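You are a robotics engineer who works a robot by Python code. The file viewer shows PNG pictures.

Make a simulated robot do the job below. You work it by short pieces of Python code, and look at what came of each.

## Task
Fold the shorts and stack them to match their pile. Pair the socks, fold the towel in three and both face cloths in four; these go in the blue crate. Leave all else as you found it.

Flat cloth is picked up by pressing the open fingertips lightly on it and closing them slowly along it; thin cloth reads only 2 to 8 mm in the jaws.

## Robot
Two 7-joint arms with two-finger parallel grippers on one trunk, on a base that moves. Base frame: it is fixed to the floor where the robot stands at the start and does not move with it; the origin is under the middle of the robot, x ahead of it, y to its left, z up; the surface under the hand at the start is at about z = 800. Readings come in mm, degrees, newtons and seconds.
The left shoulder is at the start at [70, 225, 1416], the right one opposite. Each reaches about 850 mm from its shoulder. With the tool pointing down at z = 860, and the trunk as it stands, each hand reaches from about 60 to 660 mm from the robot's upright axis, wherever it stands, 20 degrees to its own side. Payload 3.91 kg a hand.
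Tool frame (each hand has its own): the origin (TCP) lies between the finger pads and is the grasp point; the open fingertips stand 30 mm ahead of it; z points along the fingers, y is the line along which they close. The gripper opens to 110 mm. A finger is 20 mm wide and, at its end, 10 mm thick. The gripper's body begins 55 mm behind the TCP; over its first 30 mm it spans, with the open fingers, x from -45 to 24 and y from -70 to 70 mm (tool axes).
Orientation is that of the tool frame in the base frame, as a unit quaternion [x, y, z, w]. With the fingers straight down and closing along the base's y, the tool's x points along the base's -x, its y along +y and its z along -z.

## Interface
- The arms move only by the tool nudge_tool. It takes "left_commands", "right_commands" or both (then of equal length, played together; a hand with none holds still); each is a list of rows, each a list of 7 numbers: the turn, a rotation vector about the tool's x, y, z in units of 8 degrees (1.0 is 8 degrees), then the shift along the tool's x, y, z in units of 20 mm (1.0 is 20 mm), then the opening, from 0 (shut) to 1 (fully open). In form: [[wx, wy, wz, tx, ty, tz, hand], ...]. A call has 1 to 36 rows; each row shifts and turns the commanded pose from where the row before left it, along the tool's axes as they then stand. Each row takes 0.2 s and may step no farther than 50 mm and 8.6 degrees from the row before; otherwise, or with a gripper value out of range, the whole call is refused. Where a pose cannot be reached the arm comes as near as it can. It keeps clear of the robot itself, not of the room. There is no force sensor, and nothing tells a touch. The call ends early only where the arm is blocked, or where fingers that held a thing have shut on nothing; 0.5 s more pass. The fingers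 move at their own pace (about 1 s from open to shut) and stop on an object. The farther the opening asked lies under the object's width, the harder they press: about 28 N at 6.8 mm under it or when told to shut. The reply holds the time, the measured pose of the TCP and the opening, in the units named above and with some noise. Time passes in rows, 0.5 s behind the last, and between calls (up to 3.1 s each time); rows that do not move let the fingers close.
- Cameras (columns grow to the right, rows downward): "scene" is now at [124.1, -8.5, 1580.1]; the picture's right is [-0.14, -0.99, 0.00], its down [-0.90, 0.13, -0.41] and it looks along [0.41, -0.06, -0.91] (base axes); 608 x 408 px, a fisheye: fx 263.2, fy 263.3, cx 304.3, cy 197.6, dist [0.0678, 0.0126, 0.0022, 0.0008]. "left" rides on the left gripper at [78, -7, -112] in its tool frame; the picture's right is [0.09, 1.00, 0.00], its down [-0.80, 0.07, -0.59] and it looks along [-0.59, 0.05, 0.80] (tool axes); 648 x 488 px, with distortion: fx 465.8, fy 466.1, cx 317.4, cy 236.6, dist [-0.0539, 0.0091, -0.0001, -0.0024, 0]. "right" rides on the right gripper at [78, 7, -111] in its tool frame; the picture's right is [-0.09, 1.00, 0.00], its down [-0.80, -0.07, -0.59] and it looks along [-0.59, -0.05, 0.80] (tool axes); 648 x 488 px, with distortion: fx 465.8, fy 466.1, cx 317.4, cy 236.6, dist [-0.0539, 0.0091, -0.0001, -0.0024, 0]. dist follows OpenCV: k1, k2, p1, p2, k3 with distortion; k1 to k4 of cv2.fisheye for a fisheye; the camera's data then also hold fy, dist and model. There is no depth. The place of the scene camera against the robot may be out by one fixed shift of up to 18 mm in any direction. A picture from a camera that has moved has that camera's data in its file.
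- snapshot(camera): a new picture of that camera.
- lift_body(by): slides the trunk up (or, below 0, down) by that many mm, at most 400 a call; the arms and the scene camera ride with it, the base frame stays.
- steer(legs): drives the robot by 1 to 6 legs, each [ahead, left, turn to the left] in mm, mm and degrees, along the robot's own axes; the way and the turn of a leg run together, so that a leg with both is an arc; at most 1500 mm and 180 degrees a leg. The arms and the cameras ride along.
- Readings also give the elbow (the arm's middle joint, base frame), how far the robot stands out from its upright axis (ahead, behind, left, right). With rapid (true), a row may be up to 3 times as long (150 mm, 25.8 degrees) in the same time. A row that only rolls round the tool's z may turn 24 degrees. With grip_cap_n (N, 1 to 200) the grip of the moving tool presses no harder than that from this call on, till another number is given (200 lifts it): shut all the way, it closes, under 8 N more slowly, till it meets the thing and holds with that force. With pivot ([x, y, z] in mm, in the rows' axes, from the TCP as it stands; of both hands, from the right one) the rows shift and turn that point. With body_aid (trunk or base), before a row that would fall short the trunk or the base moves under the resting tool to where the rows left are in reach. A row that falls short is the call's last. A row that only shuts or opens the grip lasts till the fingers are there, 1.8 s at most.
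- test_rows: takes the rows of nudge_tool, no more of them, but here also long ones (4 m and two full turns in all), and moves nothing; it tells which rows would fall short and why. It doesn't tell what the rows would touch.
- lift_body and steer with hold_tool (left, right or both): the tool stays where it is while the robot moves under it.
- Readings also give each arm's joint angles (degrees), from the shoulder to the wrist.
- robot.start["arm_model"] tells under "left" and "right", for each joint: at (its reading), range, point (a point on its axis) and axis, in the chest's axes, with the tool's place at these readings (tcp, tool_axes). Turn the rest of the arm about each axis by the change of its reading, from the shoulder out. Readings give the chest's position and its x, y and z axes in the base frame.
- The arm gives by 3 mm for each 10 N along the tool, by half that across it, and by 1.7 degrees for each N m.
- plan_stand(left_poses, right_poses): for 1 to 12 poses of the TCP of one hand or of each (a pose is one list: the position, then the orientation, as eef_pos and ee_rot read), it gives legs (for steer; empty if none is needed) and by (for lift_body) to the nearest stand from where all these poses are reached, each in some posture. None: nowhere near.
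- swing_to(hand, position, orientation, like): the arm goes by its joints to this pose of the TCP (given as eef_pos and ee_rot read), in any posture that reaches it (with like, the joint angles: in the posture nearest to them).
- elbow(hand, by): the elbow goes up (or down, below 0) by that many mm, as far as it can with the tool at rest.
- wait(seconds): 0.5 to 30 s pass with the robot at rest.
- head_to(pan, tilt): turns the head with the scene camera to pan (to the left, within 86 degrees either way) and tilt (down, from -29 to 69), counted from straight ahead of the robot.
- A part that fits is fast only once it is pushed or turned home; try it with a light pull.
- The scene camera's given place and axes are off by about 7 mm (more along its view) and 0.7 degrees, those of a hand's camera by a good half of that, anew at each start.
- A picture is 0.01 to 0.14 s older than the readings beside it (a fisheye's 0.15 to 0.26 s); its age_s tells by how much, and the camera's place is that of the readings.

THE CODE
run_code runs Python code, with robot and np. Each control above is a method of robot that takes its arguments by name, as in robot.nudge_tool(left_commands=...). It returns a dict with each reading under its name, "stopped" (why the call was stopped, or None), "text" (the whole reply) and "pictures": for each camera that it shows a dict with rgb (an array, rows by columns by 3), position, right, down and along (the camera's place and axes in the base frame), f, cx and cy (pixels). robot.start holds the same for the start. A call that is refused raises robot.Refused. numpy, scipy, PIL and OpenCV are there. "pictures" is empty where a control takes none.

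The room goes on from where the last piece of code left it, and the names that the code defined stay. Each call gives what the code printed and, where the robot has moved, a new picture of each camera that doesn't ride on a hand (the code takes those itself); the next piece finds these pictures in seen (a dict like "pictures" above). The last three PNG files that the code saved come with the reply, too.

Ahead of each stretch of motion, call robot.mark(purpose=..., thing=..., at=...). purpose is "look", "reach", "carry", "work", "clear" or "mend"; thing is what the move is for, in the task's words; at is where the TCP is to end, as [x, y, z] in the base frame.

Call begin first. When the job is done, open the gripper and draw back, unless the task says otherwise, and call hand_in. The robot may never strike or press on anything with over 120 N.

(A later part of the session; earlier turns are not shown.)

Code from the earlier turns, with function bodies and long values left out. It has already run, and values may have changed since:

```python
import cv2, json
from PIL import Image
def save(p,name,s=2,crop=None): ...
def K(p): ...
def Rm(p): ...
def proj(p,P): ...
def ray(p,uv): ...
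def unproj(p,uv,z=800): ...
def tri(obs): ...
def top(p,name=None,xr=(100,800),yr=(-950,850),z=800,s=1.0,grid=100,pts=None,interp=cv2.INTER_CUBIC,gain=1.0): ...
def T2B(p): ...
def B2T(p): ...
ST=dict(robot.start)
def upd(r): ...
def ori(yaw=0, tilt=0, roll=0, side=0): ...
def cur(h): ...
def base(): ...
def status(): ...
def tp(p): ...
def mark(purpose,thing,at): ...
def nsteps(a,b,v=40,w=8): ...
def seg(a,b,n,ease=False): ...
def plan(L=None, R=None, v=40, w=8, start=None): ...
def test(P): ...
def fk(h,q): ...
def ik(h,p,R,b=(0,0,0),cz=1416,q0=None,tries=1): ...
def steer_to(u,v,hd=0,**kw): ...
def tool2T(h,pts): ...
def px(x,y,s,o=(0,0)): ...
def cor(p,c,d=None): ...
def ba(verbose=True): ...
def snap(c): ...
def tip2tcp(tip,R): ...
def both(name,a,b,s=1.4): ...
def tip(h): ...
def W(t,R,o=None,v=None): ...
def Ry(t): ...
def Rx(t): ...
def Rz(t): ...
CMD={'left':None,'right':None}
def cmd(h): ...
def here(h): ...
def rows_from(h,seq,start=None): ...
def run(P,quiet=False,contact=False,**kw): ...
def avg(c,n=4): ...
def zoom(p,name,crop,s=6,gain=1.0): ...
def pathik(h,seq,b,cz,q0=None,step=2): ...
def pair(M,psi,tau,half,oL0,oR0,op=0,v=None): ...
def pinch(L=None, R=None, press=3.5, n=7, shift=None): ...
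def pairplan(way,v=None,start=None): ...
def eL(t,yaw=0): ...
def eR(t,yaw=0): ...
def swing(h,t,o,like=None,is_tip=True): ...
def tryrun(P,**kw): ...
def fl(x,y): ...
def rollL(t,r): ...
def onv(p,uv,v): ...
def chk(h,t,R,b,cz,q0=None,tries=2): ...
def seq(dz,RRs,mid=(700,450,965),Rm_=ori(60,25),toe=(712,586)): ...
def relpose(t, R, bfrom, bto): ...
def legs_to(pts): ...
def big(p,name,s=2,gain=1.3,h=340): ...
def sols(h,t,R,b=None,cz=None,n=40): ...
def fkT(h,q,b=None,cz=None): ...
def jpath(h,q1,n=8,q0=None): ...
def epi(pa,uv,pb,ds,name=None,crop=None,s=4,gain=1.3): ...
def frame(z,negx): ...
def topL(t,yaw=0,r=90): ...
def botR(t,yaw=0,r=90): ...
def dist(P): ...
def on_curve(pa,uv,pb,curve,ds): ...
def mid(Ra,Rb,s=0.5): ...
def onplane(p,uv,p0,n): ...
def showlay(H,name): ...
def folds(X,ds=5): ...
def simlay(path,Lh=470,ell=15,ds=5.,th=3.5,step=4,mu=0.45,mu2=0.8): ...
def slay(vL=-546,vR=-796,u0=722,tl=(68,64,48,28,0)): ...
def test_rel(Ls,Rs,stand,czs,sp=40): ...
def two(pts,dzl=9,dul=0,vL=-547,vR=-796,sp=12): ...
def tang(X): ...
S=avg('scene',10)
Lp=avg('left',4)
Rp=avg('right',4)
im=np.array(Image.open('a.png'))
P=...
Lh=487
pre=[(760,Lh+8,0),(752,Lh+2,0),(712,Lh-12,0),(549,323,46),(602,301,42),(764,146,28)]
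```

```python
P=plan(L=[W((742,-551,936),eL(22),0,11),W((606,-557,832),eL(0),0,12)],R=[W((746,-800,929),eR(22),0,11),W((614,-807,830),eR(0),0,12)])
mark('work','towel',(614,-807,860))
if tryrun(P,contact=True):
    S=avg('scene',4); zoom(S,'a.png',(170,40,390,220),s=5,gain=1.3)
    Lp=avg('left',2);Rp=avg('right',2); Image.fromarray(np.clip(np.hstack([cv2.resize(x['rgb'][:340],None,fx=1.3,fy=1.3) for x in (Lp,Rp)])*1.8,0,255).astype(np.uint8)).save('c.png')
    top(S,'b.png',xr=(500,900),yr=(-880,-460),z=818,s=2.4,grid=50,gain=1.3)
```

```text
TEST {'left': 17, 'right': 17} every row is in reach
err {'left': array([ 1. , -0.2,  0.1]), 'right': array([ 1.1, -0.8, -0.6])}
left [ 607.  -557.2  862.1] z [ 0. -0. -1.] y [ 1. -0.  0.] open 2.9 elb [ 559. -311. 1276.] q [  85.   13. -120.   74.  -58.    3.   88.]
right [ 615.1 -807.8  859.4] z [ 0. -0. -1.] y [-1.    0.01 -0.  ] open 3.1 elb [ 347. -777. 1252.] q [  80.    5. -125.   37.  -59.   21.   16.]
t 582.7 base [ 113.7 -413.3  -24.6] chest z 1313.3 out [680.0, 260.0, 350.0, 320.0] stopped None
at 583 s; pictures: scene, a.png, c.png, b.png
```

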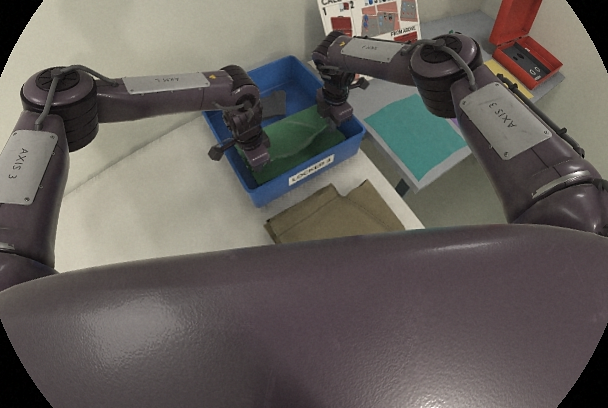

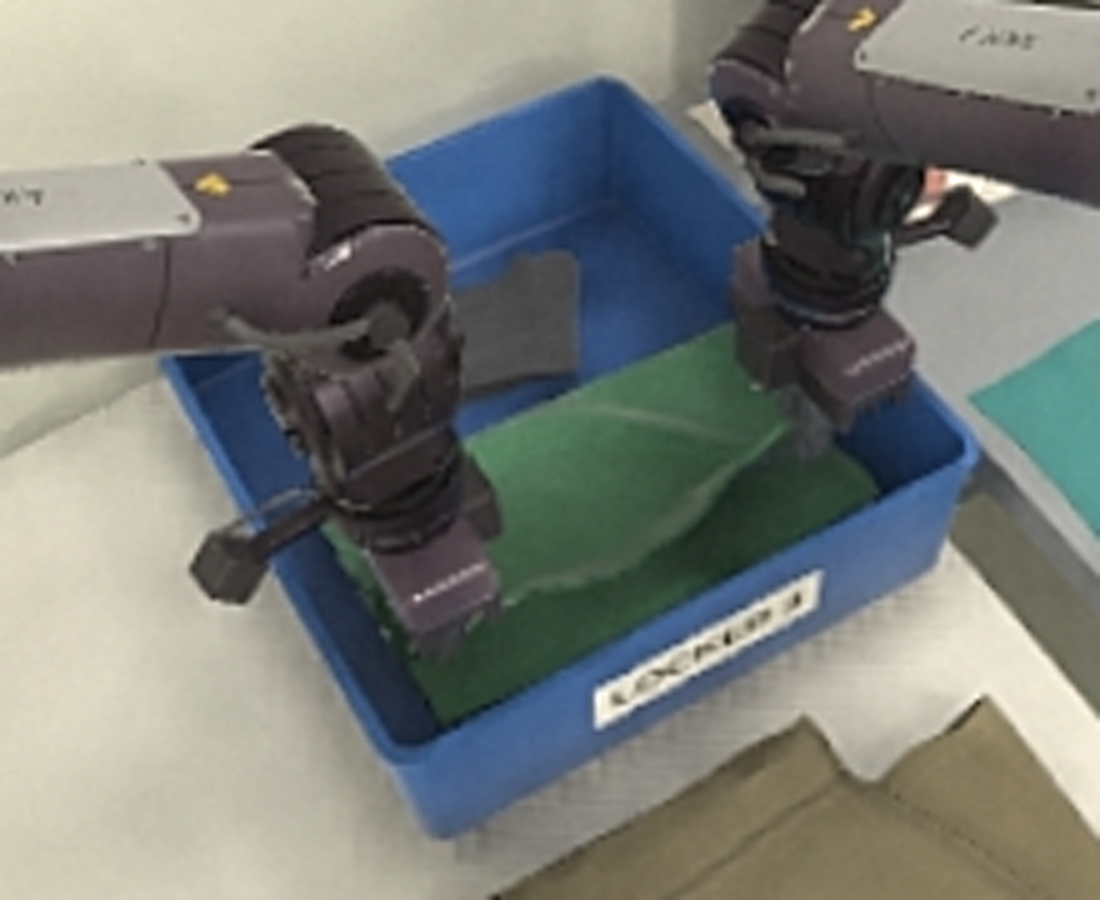

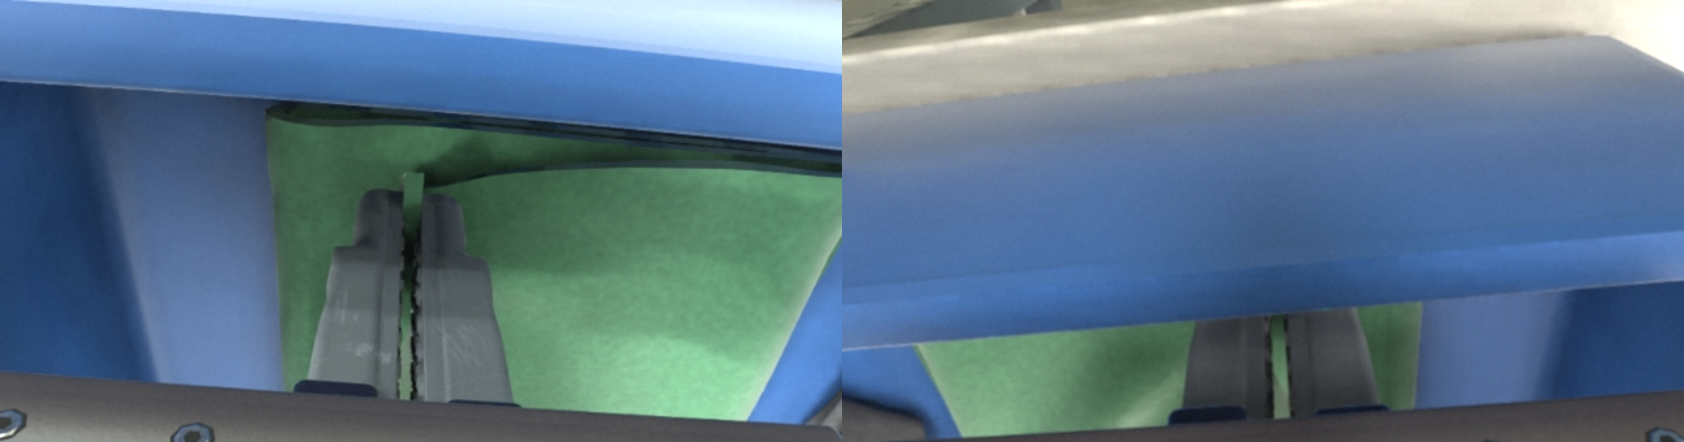

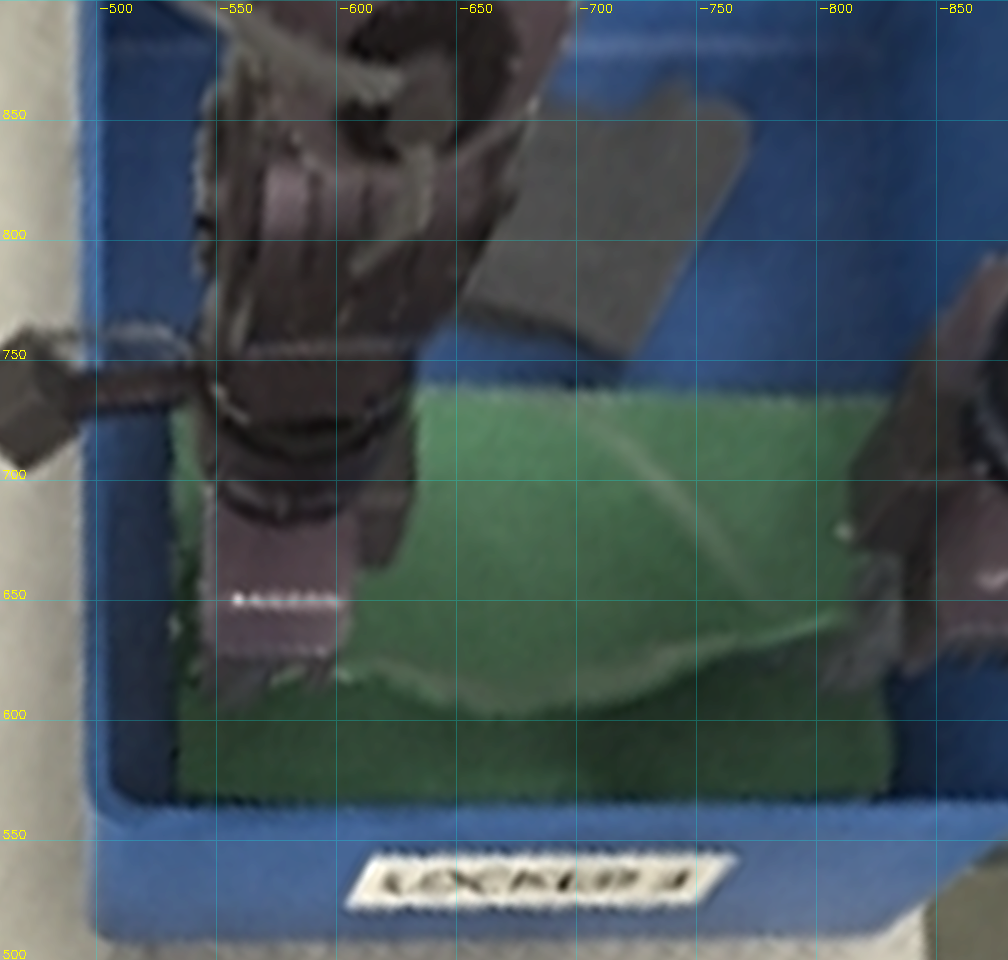

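```python
P=plan(L=[W((604,-557,832),eL(0),16,-2),W((598,-557,832),eL(0),34,-2),W((568,-557,836),eL(0),34,10),W((566,-557,880),eL(0),34,22),W((580,-560,960),eL(8),34,30)],
       R=[W((612,-807,830),eR(0),16,-2),W((606,-807,831),eR(0),34,-2),W((572,-805,836),eR(0),34,10),W((570,-800,880),eR(0),34,22),W((580,-780,960),eR(8),34,30)])
mark('clear','towel',(576,-780,990))
if tryrun(P):
    S=avg('scene',4); zoom(S,'a.png',(170,40,390,220),s=5,gain=1.3)
    Lp=avg('left',2);Rp=avg('right',2); Image.fromarray(np.clip(np.hstack([cv2.resize(x['rgb'][:340],None,fx=1.3,fy=1.3) for x in (Lp,Rp)])*1.6,0,255).astype(np.uint8)).save('c.png')
    Image.fromarray(np.hstack([top(x,None,xr=(520,800),yr=(-860,-490),z=816,s=2.2,grid=50,gain=1.6) for x in (Lp,Rp)])).save('b.png')
```

```text
TEST {'left': 14, 'right': 14} every row is in reach
err {'left': array([-0.4, -0.1, -0.4]), 'right': array([-0.8,  0.1, -0.4])}
left [ 575.4 -560.1  989.3] z [ 0.14 -0.   -0.99] y [ 0.99 -0.    0.14] open 33.7 elb [ 564. -290. 1353.] q [  99.   17. -113.   96.  -71.   -1.  103.]
right [ 575.1 -779.9  989.3] z [ 0.14 -0.   -0.99] y [-0.99  0.01 -0.14] open 34.0 elb [ 278. -873. 1342.] q [  98.   29. -114.   82.  -64.    5.   30.]
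t 586.5 base [ 113.7 -413.3  -24.6] chest z 1313.4 out [630.0, 260.0, 360.0, 430.0] stopped None
at 587 s; pictures: scene, a.png, c.png, b.png
```

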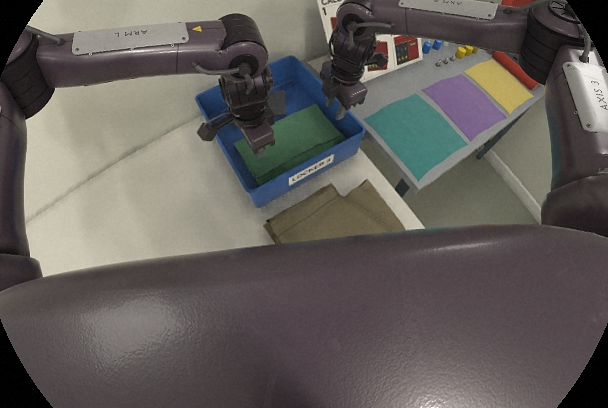

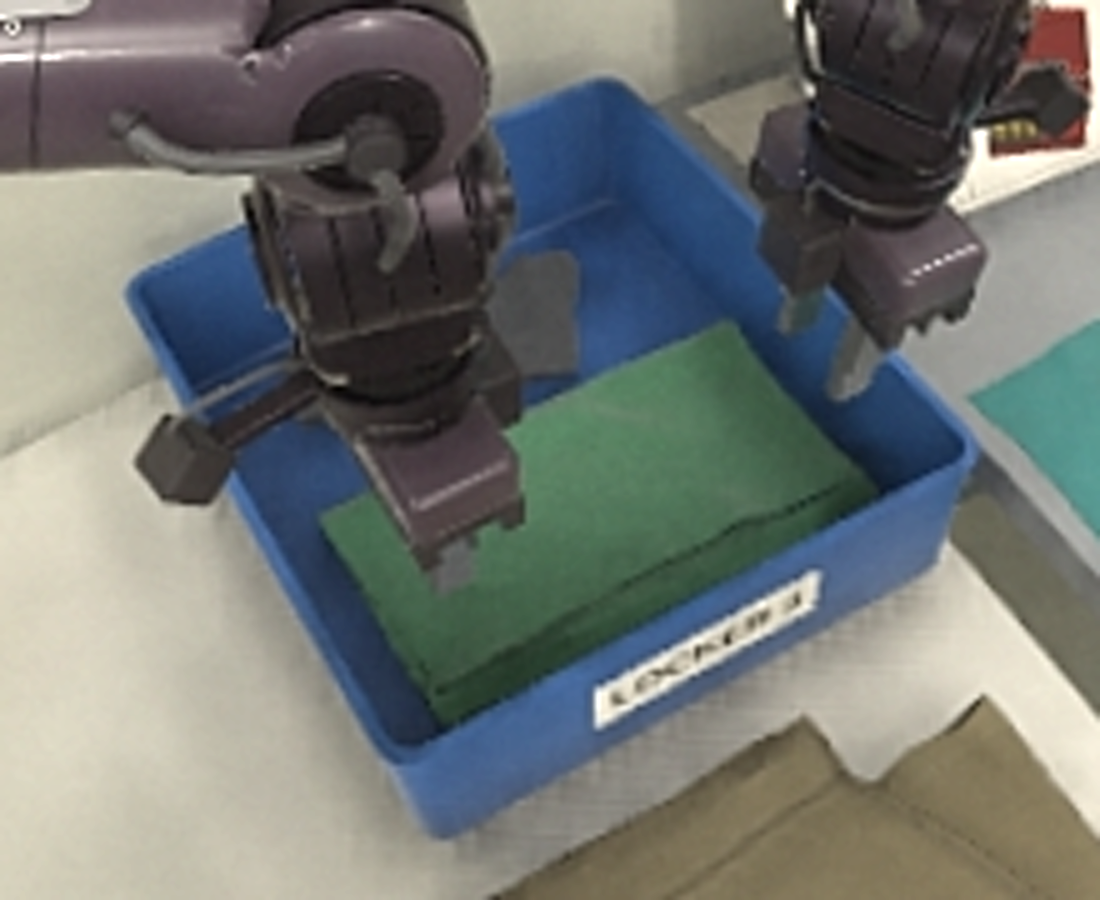

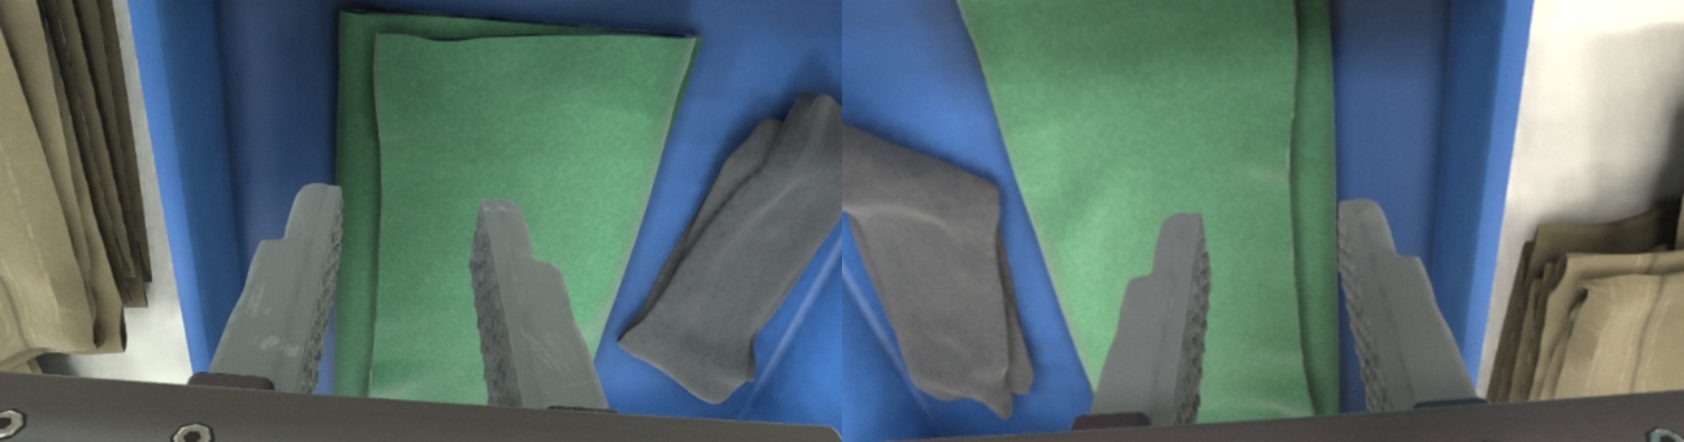

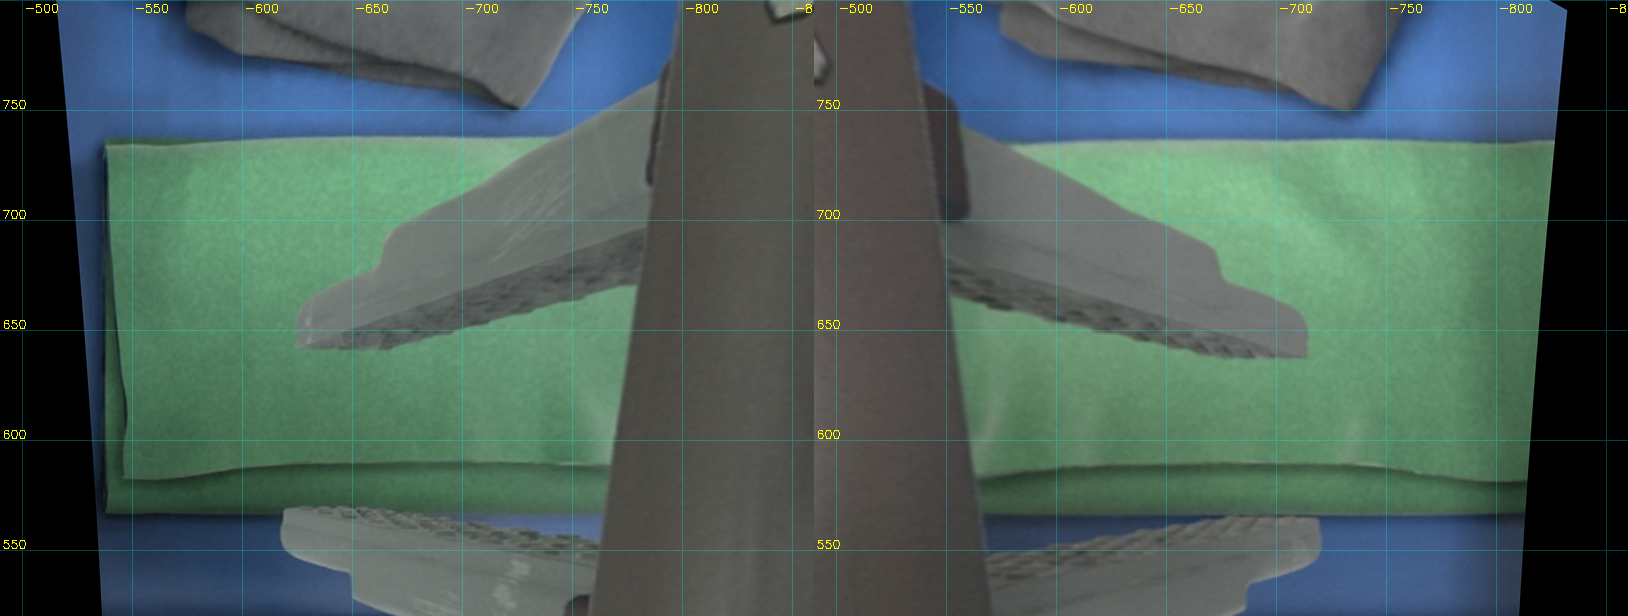

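```python
mark('reach','red face cloth',(330,750,900))
lg=legs_to([(-135,200,0),(-140,735,0)]); print(np.round(lg,1))
upd(robot.steer(legs=lg)); CMD['left']=None;CMD['right']=None; status(); print(tip('left'),tip('right'))
S=avg('scene',6); zoom(S,'a.png',(0,0,608,300),s=2)
Lp=avg('left',2);Rp=avg('right',2)
Image.fromarray(np.hstack([top(x,None,xr=(160,500),yr=(580,920),z=803,s=1.7,grid=50,gain=1.2) for x in (S,Lp,Rp)])).save('b.png')
```

```text
[[-376.5  550.5   24.6]
 [  -5.   535.     0. ]]
left [338.5 792.  989. ] z [ 0.13  0.05 -0.99] y [0.9  0.41 0.14] open 33.7 elb [ 215. 1030. 1353.] q [  99.   17. -113.   96.  -71.   -1.  103.]
right [429.5 592.  989.3] z [ 0.13  0.06 -0.99] y [-0.9  -0.41 -0.14] open 34.0 elb [ 198.  381. 1342.] q [  98.   29. -114.   82.  -64.    5.   30.]
t 592.9 base [-1.446e+02  7.363e+02 -2.000e-01] chest z 1313.3 out [630.0, 260.0, 370.0, 430.0] stopped None
[342.31892095 793.59879581 959.28488061] [433.39408584 593.66142223 959.59752641]
at 593 s; pictures: scene, a.png, b.png
```

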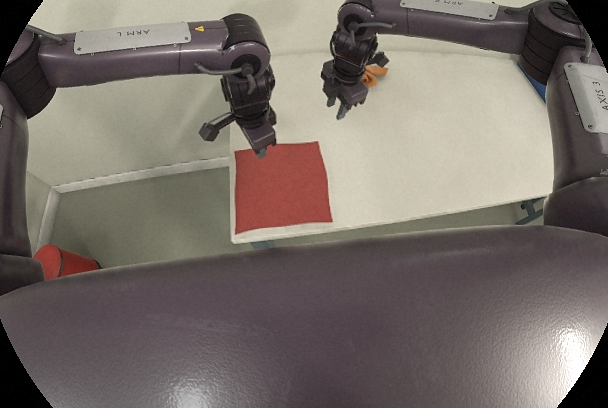

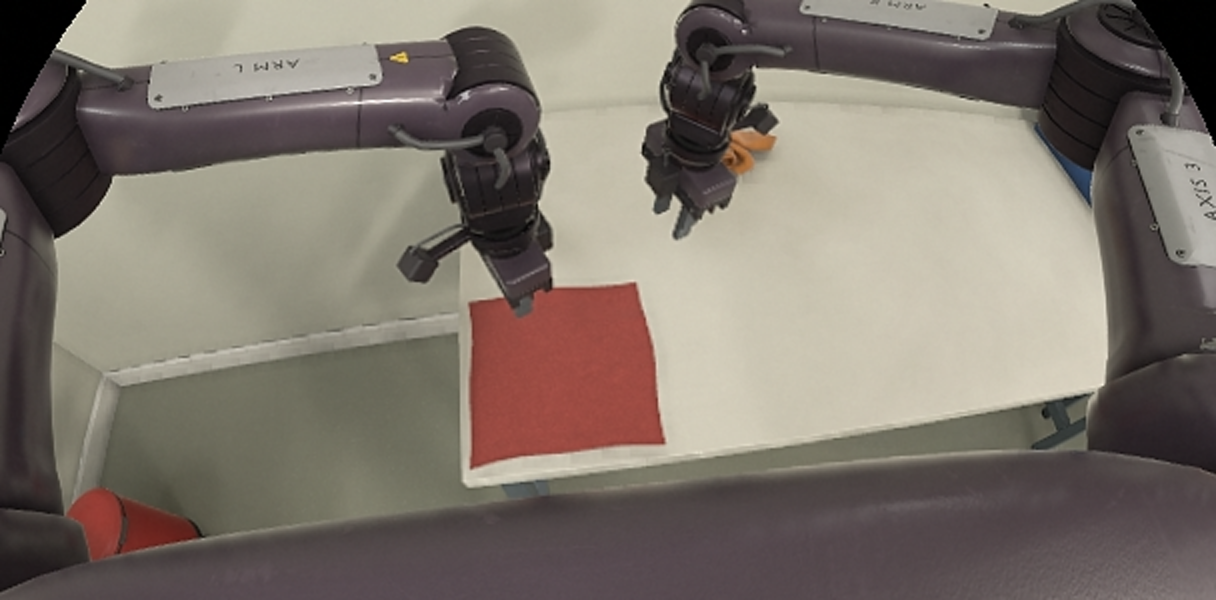

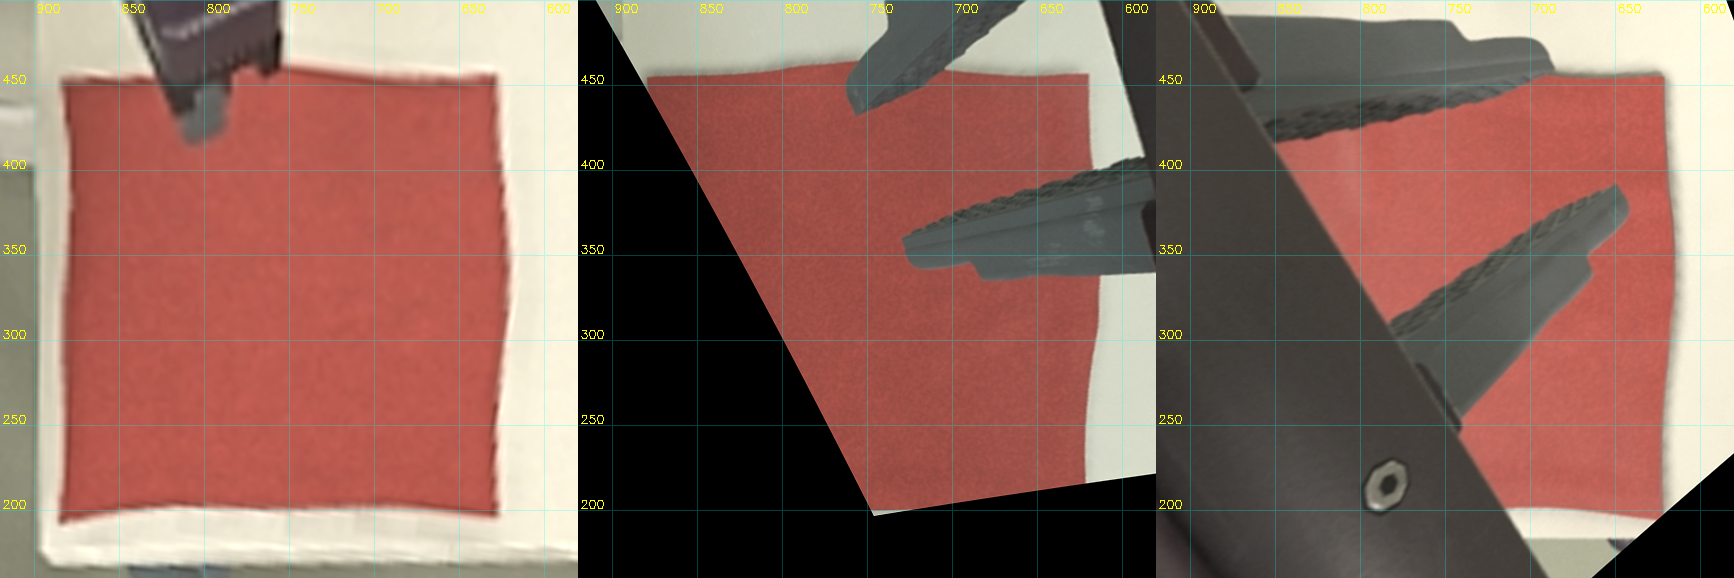

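```python
P=plan(L=[W((327,853,840),eL(0),44,34)],R=[W((327,648,840),eR(0),44,34)])
mark('reach','red face cloth',(327,648,832))
if tryrun(P,quiet=True):
    pinch(L=((327,853,803),eL(0),44),R=((327,648,803),eR(0),44),press=3.0,n=8)
    S=avg('scene',3); top(S,'a.png',xr=(160,500),yr=(580,920),z=803,s=2.5,grid=50,gain=1.2)
    Lp=snap('left');Rp=snap('right'); both('b.png',Lp,Rp,1.2)
```

```text
TEST {'left': 5, 'right': 5} every row is in reach
left tip [327.7 852.4 803.7] open 5.9
right tip [327.2 648.8 803.4] open 4.3
at 604 s; pictures: scene, a.png, b.png
```

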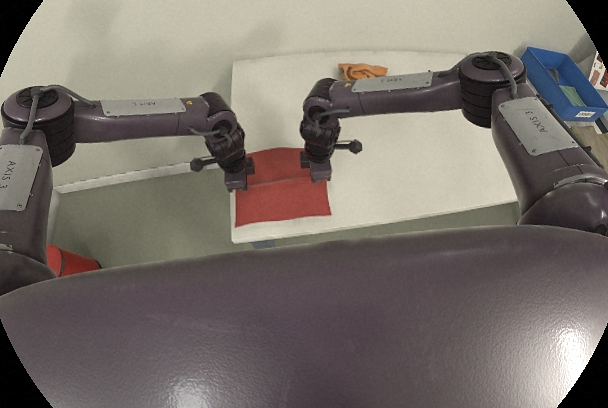

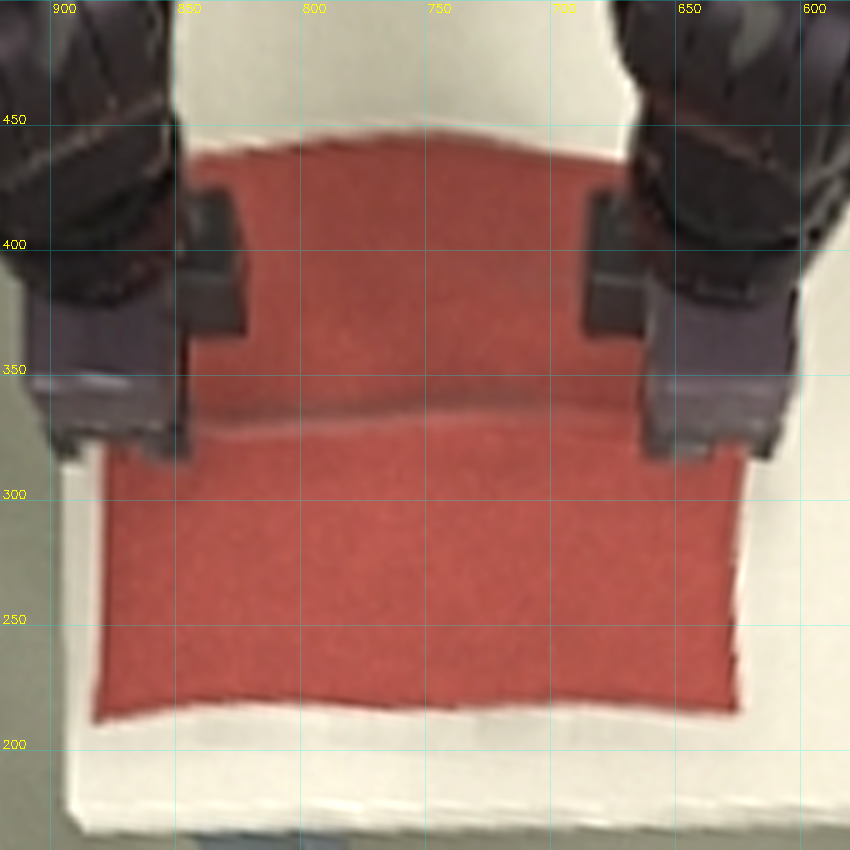

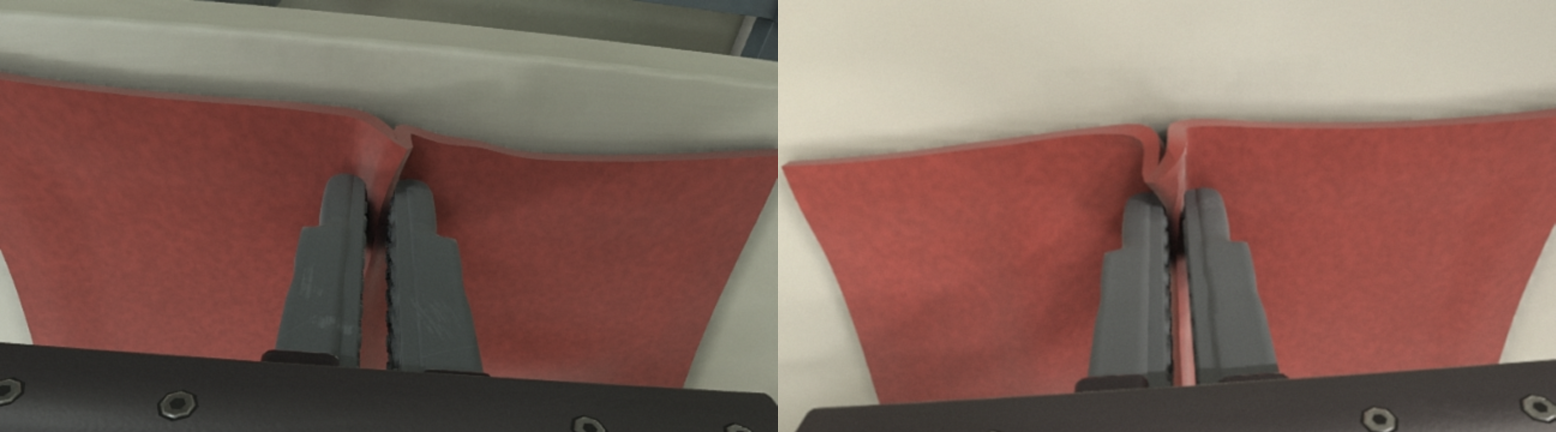

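```python
P=plan(L=[W((327,854,870),eL(0),0,20),W((322,854,930),eL(0),0,16)],R=[W((327,647,870),eR(0),0,20),W((322,647,930),eR(0),0,16)])
mark('work','red face cloth',(322,647,960))
if tryrun(P,contact=True):
    S=avg('scene',3); zoom(S,'a.png',(200,110,380,250),s=6,gain=1.2)
    Lp=snap('left');Rp=snap('right'); both('b.png',Lp,Rp,1.2)
```

```text
TEST {'left': 8, 'right': 8} every row is in reach
err {'left': array([-0.2, -0. ,  0.7]), 'right': array([-0.5,  0.2,  0.3])}
left [321.8 854.  960.7] z [ 0.   -0.01 -1.  ] y [1.   0.01 0.  ] open 5.4 elb [ 195. 1088. 1340.] q [  97.   29. -116.   99.  -66.    3.   70.]
right [321.5 647.2 960.3] z [ 0.01  0.01 -1.  ] y [-1.   -0.   -0.01] open 4.3 elb [ 205.  395. 1309.] q [  90.   26. -107.   96.  -73.   -2.   70.]
t 606.5 base [-1.429e+02  7.277e+02  1.000e-01] chest z 1313.7 out [520.0, 260.0, 430.0, 410.0] stopped None
at 608 s; pictures: scene, a.png, b.png
```

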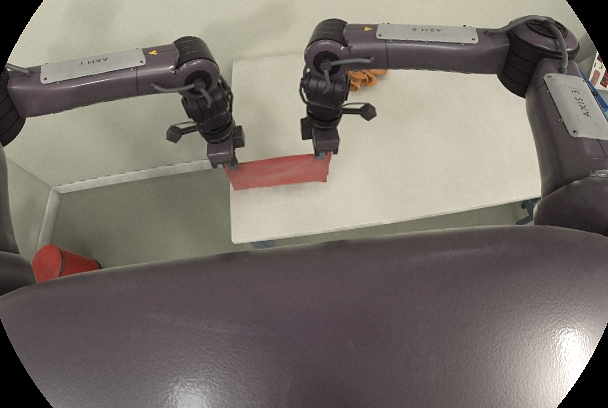

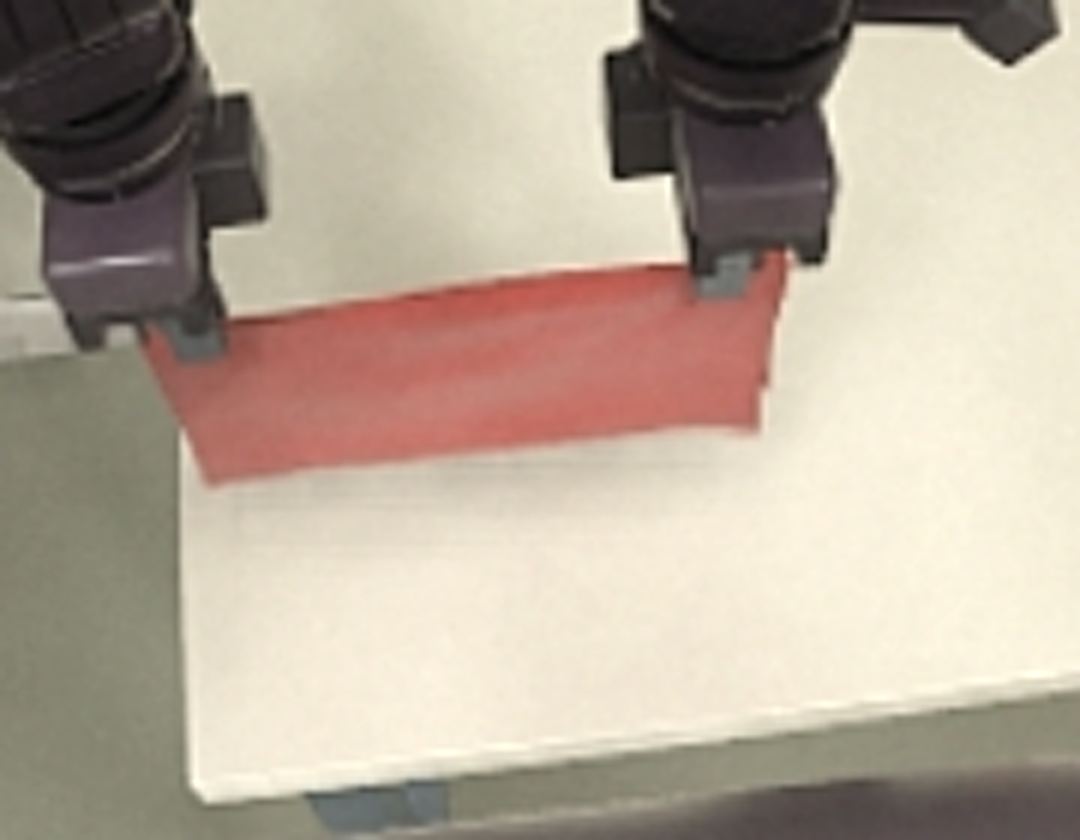

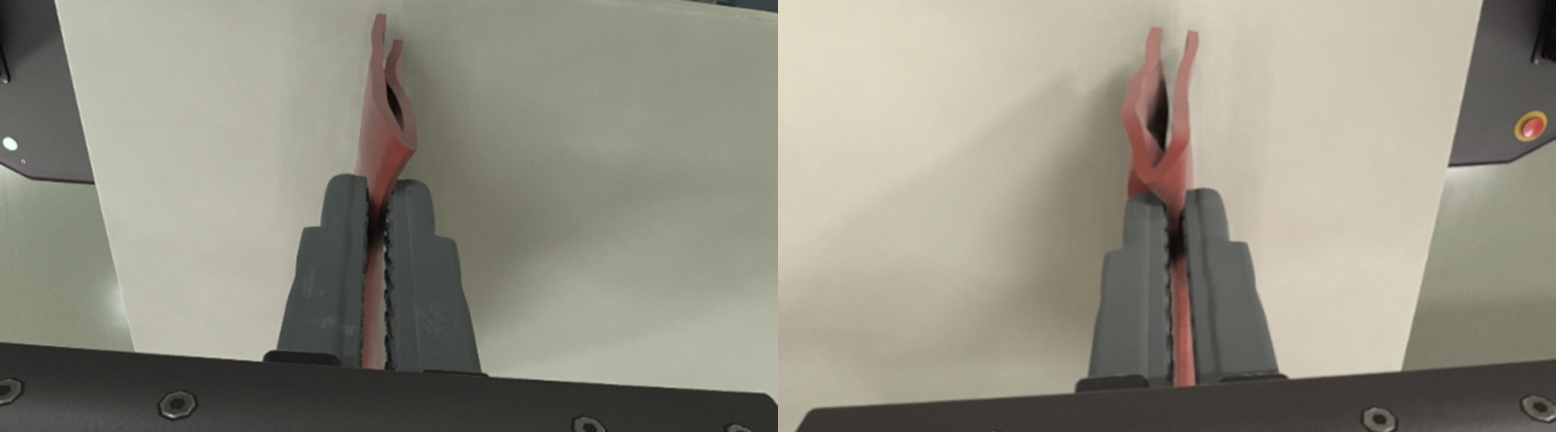

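```python
pts=[((335,918),0,10),((368,900),0,11),((440,812),0,13),((441,812),18,-2),((446,812),30,-2),((470,815),30,10),((470,865),30,24)]
P=plan(L=[W((p_[0],853,p_[1]),eL(0),o,s) for p_,o,s in pts],R=[W((p_[0],647,p_[1]),eR(0),o,s) for p_,o,s in pts])
mark('work','red face cloth',(441,647,842))
if tryrun(P):
    S=avg('scene',3); Lp=avg('left',2);Rp=avg('right',2); both('b.png',Lp,Rp,1.2)
    Image.fromarray(np.hstack([top(x,None,xr=(280,520),yr=(590,910),z=806,s=1.8,grid=50,gain=1.2) for x in (S,Lp,Rp)])).save('a.png')
```

```text
TEST {'left': 25, 'right': 25} every row is in reach
err {'left': array([-0.1,  0.4,  0.6]), 'right': array([-1.2, -0.6,  0.2])}
left [469.9 853.4 895.6] z [-0.  0. -1.] y [ 1.    0.01 -0.  ] open 29.9 elb [ 224.  971. 1276.] q [  85.    6. -121.   44.  -63.   18.   44.]
right [468.8 646.4 895.2] z [-0. -0. -1.] y [-1. -0.  0.] open 30.1 elb [ 223.  521. 1262.] q [  82.    1. -114.   38.  -68.   13.   41.]
t 615.4 base [-1.429e+02  7.277e+02  1.000e-01] chest z 1313.1 out [670.0, 260.0, 320.0, 290.0] stopped None
at 615 s; pictures: scene, b.png, a.png
```

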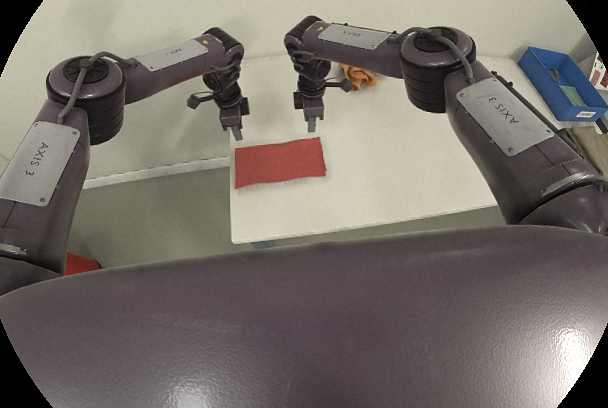

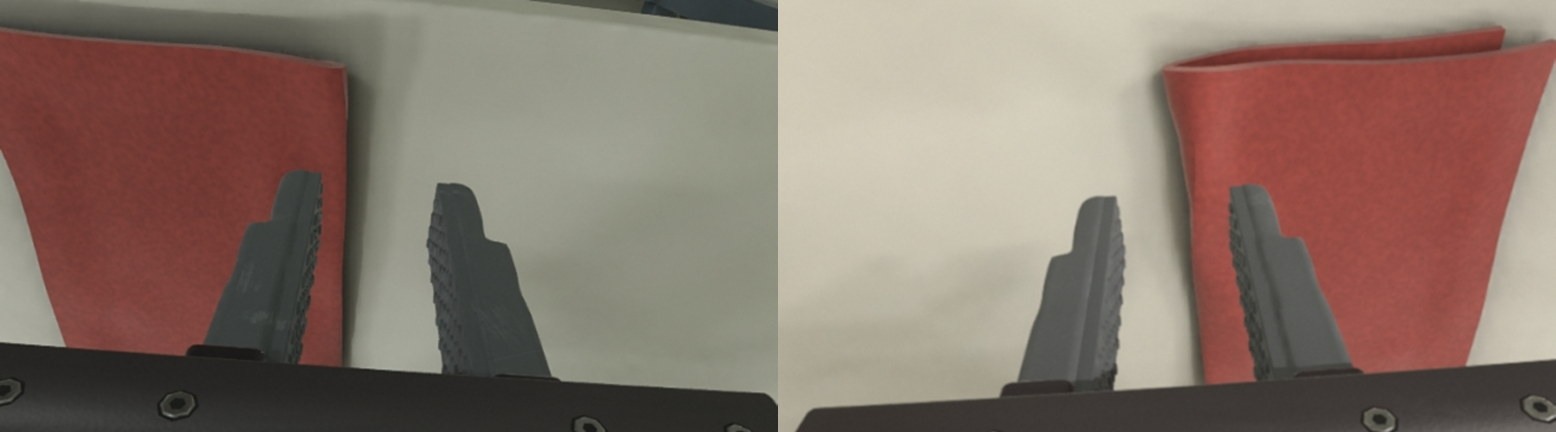

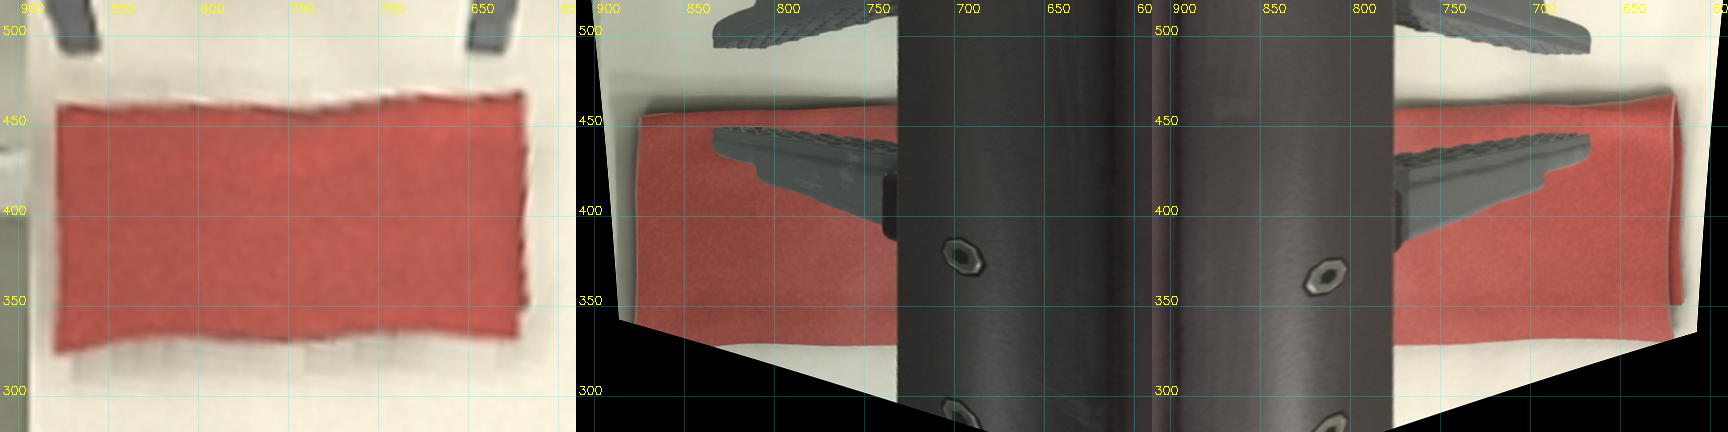

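```python
P=plan(L=[W((420,960,930),eL(15),30,30)],R=[W((397,743,845),ori(0,0),58,30)])
mark('reach','red face cloth',(397,743,835))
if tryrun(P,quiet=True):
    Rp=snap('right'); top(Rp,'c.png',xr=(280,520),yr=(590,910),z=806,s=2.5,grid=50,gain=1.2)
    pinch(R=((397,743,806),ori(0,0),58),press=3.5,n=9)
    S=avg('scene',3); top(S,'a.png',xr=(280,520),yr=(590,910),z=806,s=2.5,grid=50,gain=1.2)
    Rp=snap('right'); big(Rp,'b.png')
```

```text
TEST {'left': 12, 'right': 12} every row is in reach
right tip [398.9 744.5 807.4] open 10.1
at 626 s; pictures: scene, c.png, a.png, b.png
```

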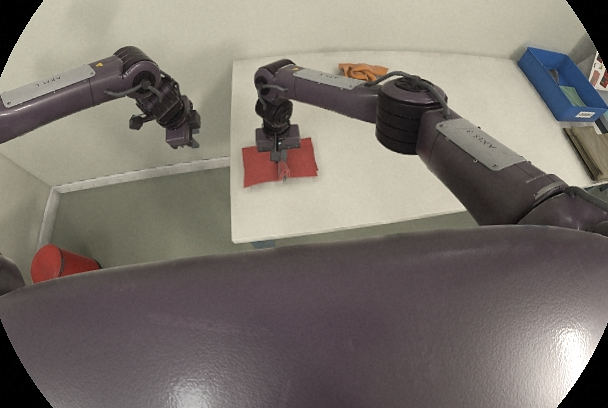

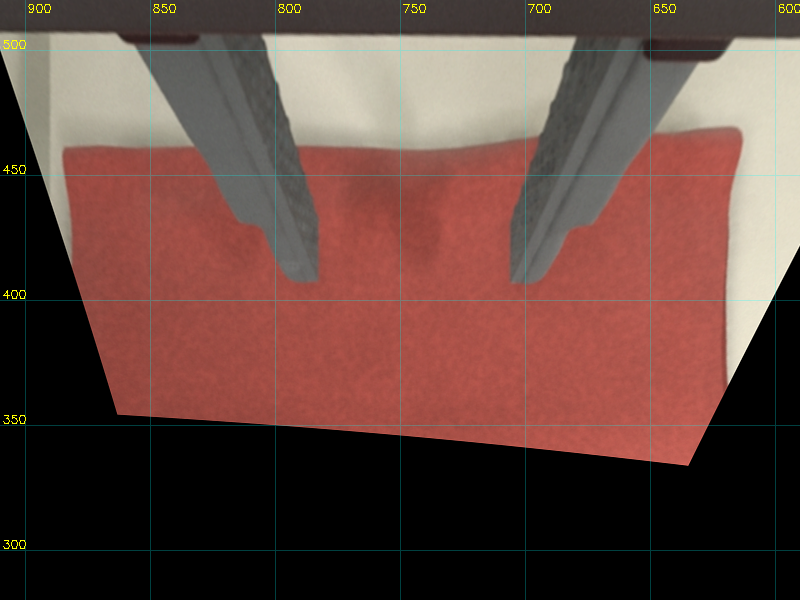

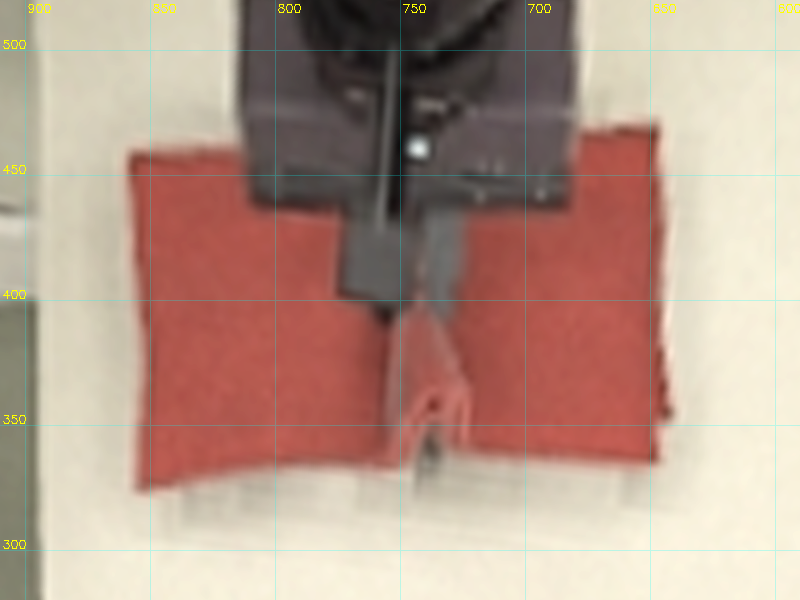

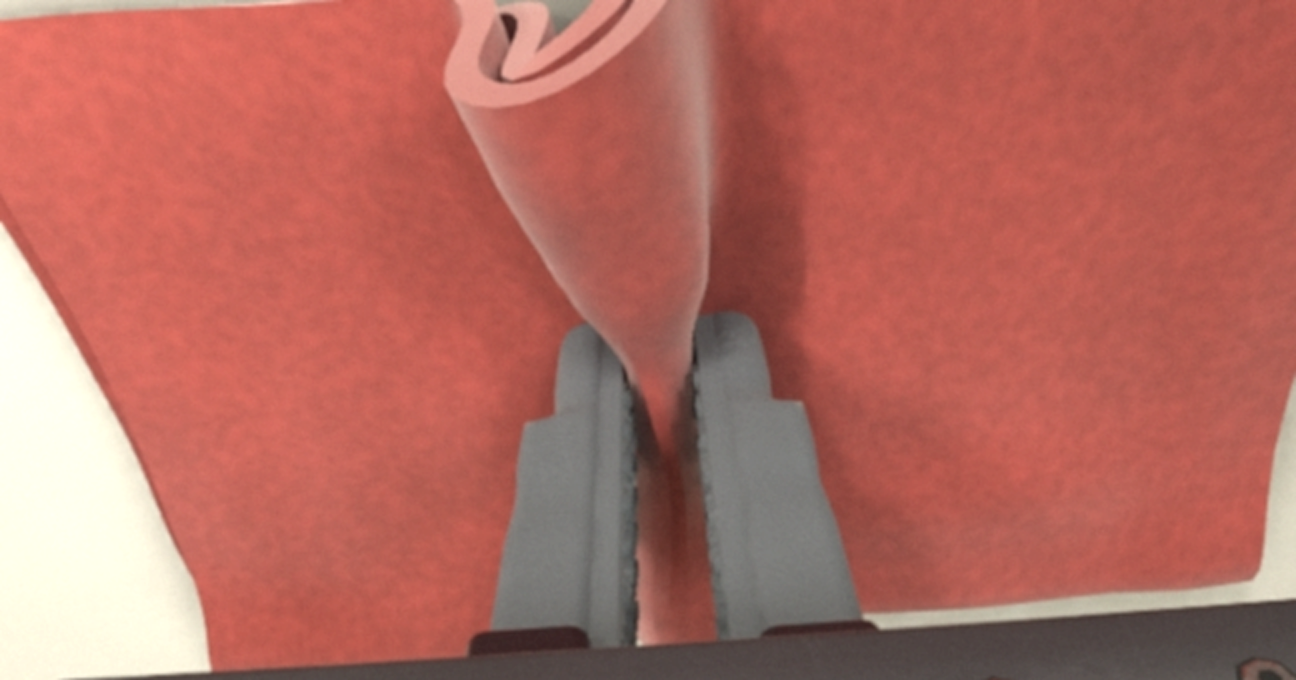

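```python
b=base(); cz=ST['chest position'][2]
for stand in [(115,-420,-22),(125,-430,-20)]:
  for czs in (1313,1280):
    pts=[(658,-812,945),(658,-815,932),(658,-785,912),(658,-715,832),(658,-690,836)]
    rel=[relpose(np.array(p_)+[0,0,cz-czs],ori(0,0),stand,b) for p_ in pts]
    P=plan(R=[W((399,744,870),ori(0,0),0,20),W((399,744,935),ori(0,0),0,20)]+[W(t,R_,0,30) for t,R_ in rel])
    print(stand,czs,end=' '); r=test(P)
```

```text
(115, -420, -22) 1313 TEST {'right': 23} every row is in reach
(115, -420, -22) 1280 TEST {'right': 24} every row is in reach
(125, -430, -20) 1313 TEST {'right': 24} every row is in reach
(125, -430, -20) 1280 TEST {'right': 24} every row is in reach
at 630 s; pictures: scene
```

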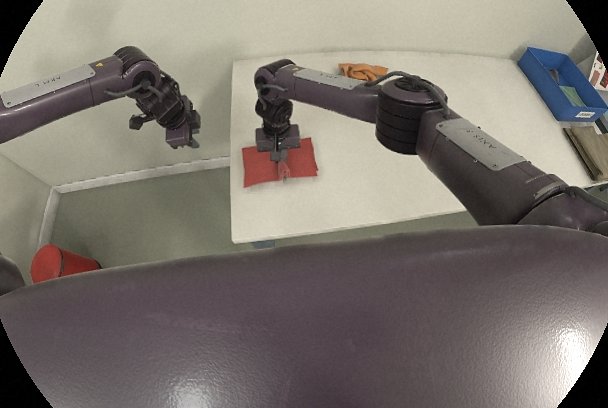

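```python
CS=(118,-425,-22)
t,R_=relpose((658,-770,1040),ori(0,0),CS,b); print(t)
P=plan(R=[W((399,744,870),ori(0,0),0,20),W((402,742,935),ori(0,0),0,18),W(t,R_,0,24)])
mark('carry','red face cloth',(658,-715,862))
if tryrun(P):
    S=avg('scene',3); zoom(S,'a.png',(240,40,420,200),s=6,gain=1.2)
    Rp=snap('right'); big(Rp,'b.png'); Lp=snap('left'); big(Lp,'c.png',s=1.5)
```

```text
[ 487.22283145  611.20872444 1040.        ]
TEST {'right': 16} every row is in reach
err {'right': array([ 0.4, -0.5, -0.1])}
left [412.8 959.8 957.6] z [ 0.26 -0.01 -0.97] y [0.97 0.   0.26] open 29.9 elb [ 158. 1148. 1334.] q [  97.   42. -119.   93.  -56.   -8.   50.]
right [ 487.7  610.7 1069.9] z [-0. -0. -1.] y [-0.38  0.93 -0.  ] open 8.8 elb [ 219.  485. 1380.] q [ 105.    8. -122.   52.  -75.   30.  112.]
t 635.3 base [-1.429e+02  7.277e+02  1.000e-01] chest z 1313.4 out [680.0, 260.0, 500.0, 330.0] stopped None
at 637 s; pictures: scene, a.png, b.png, c.png
```

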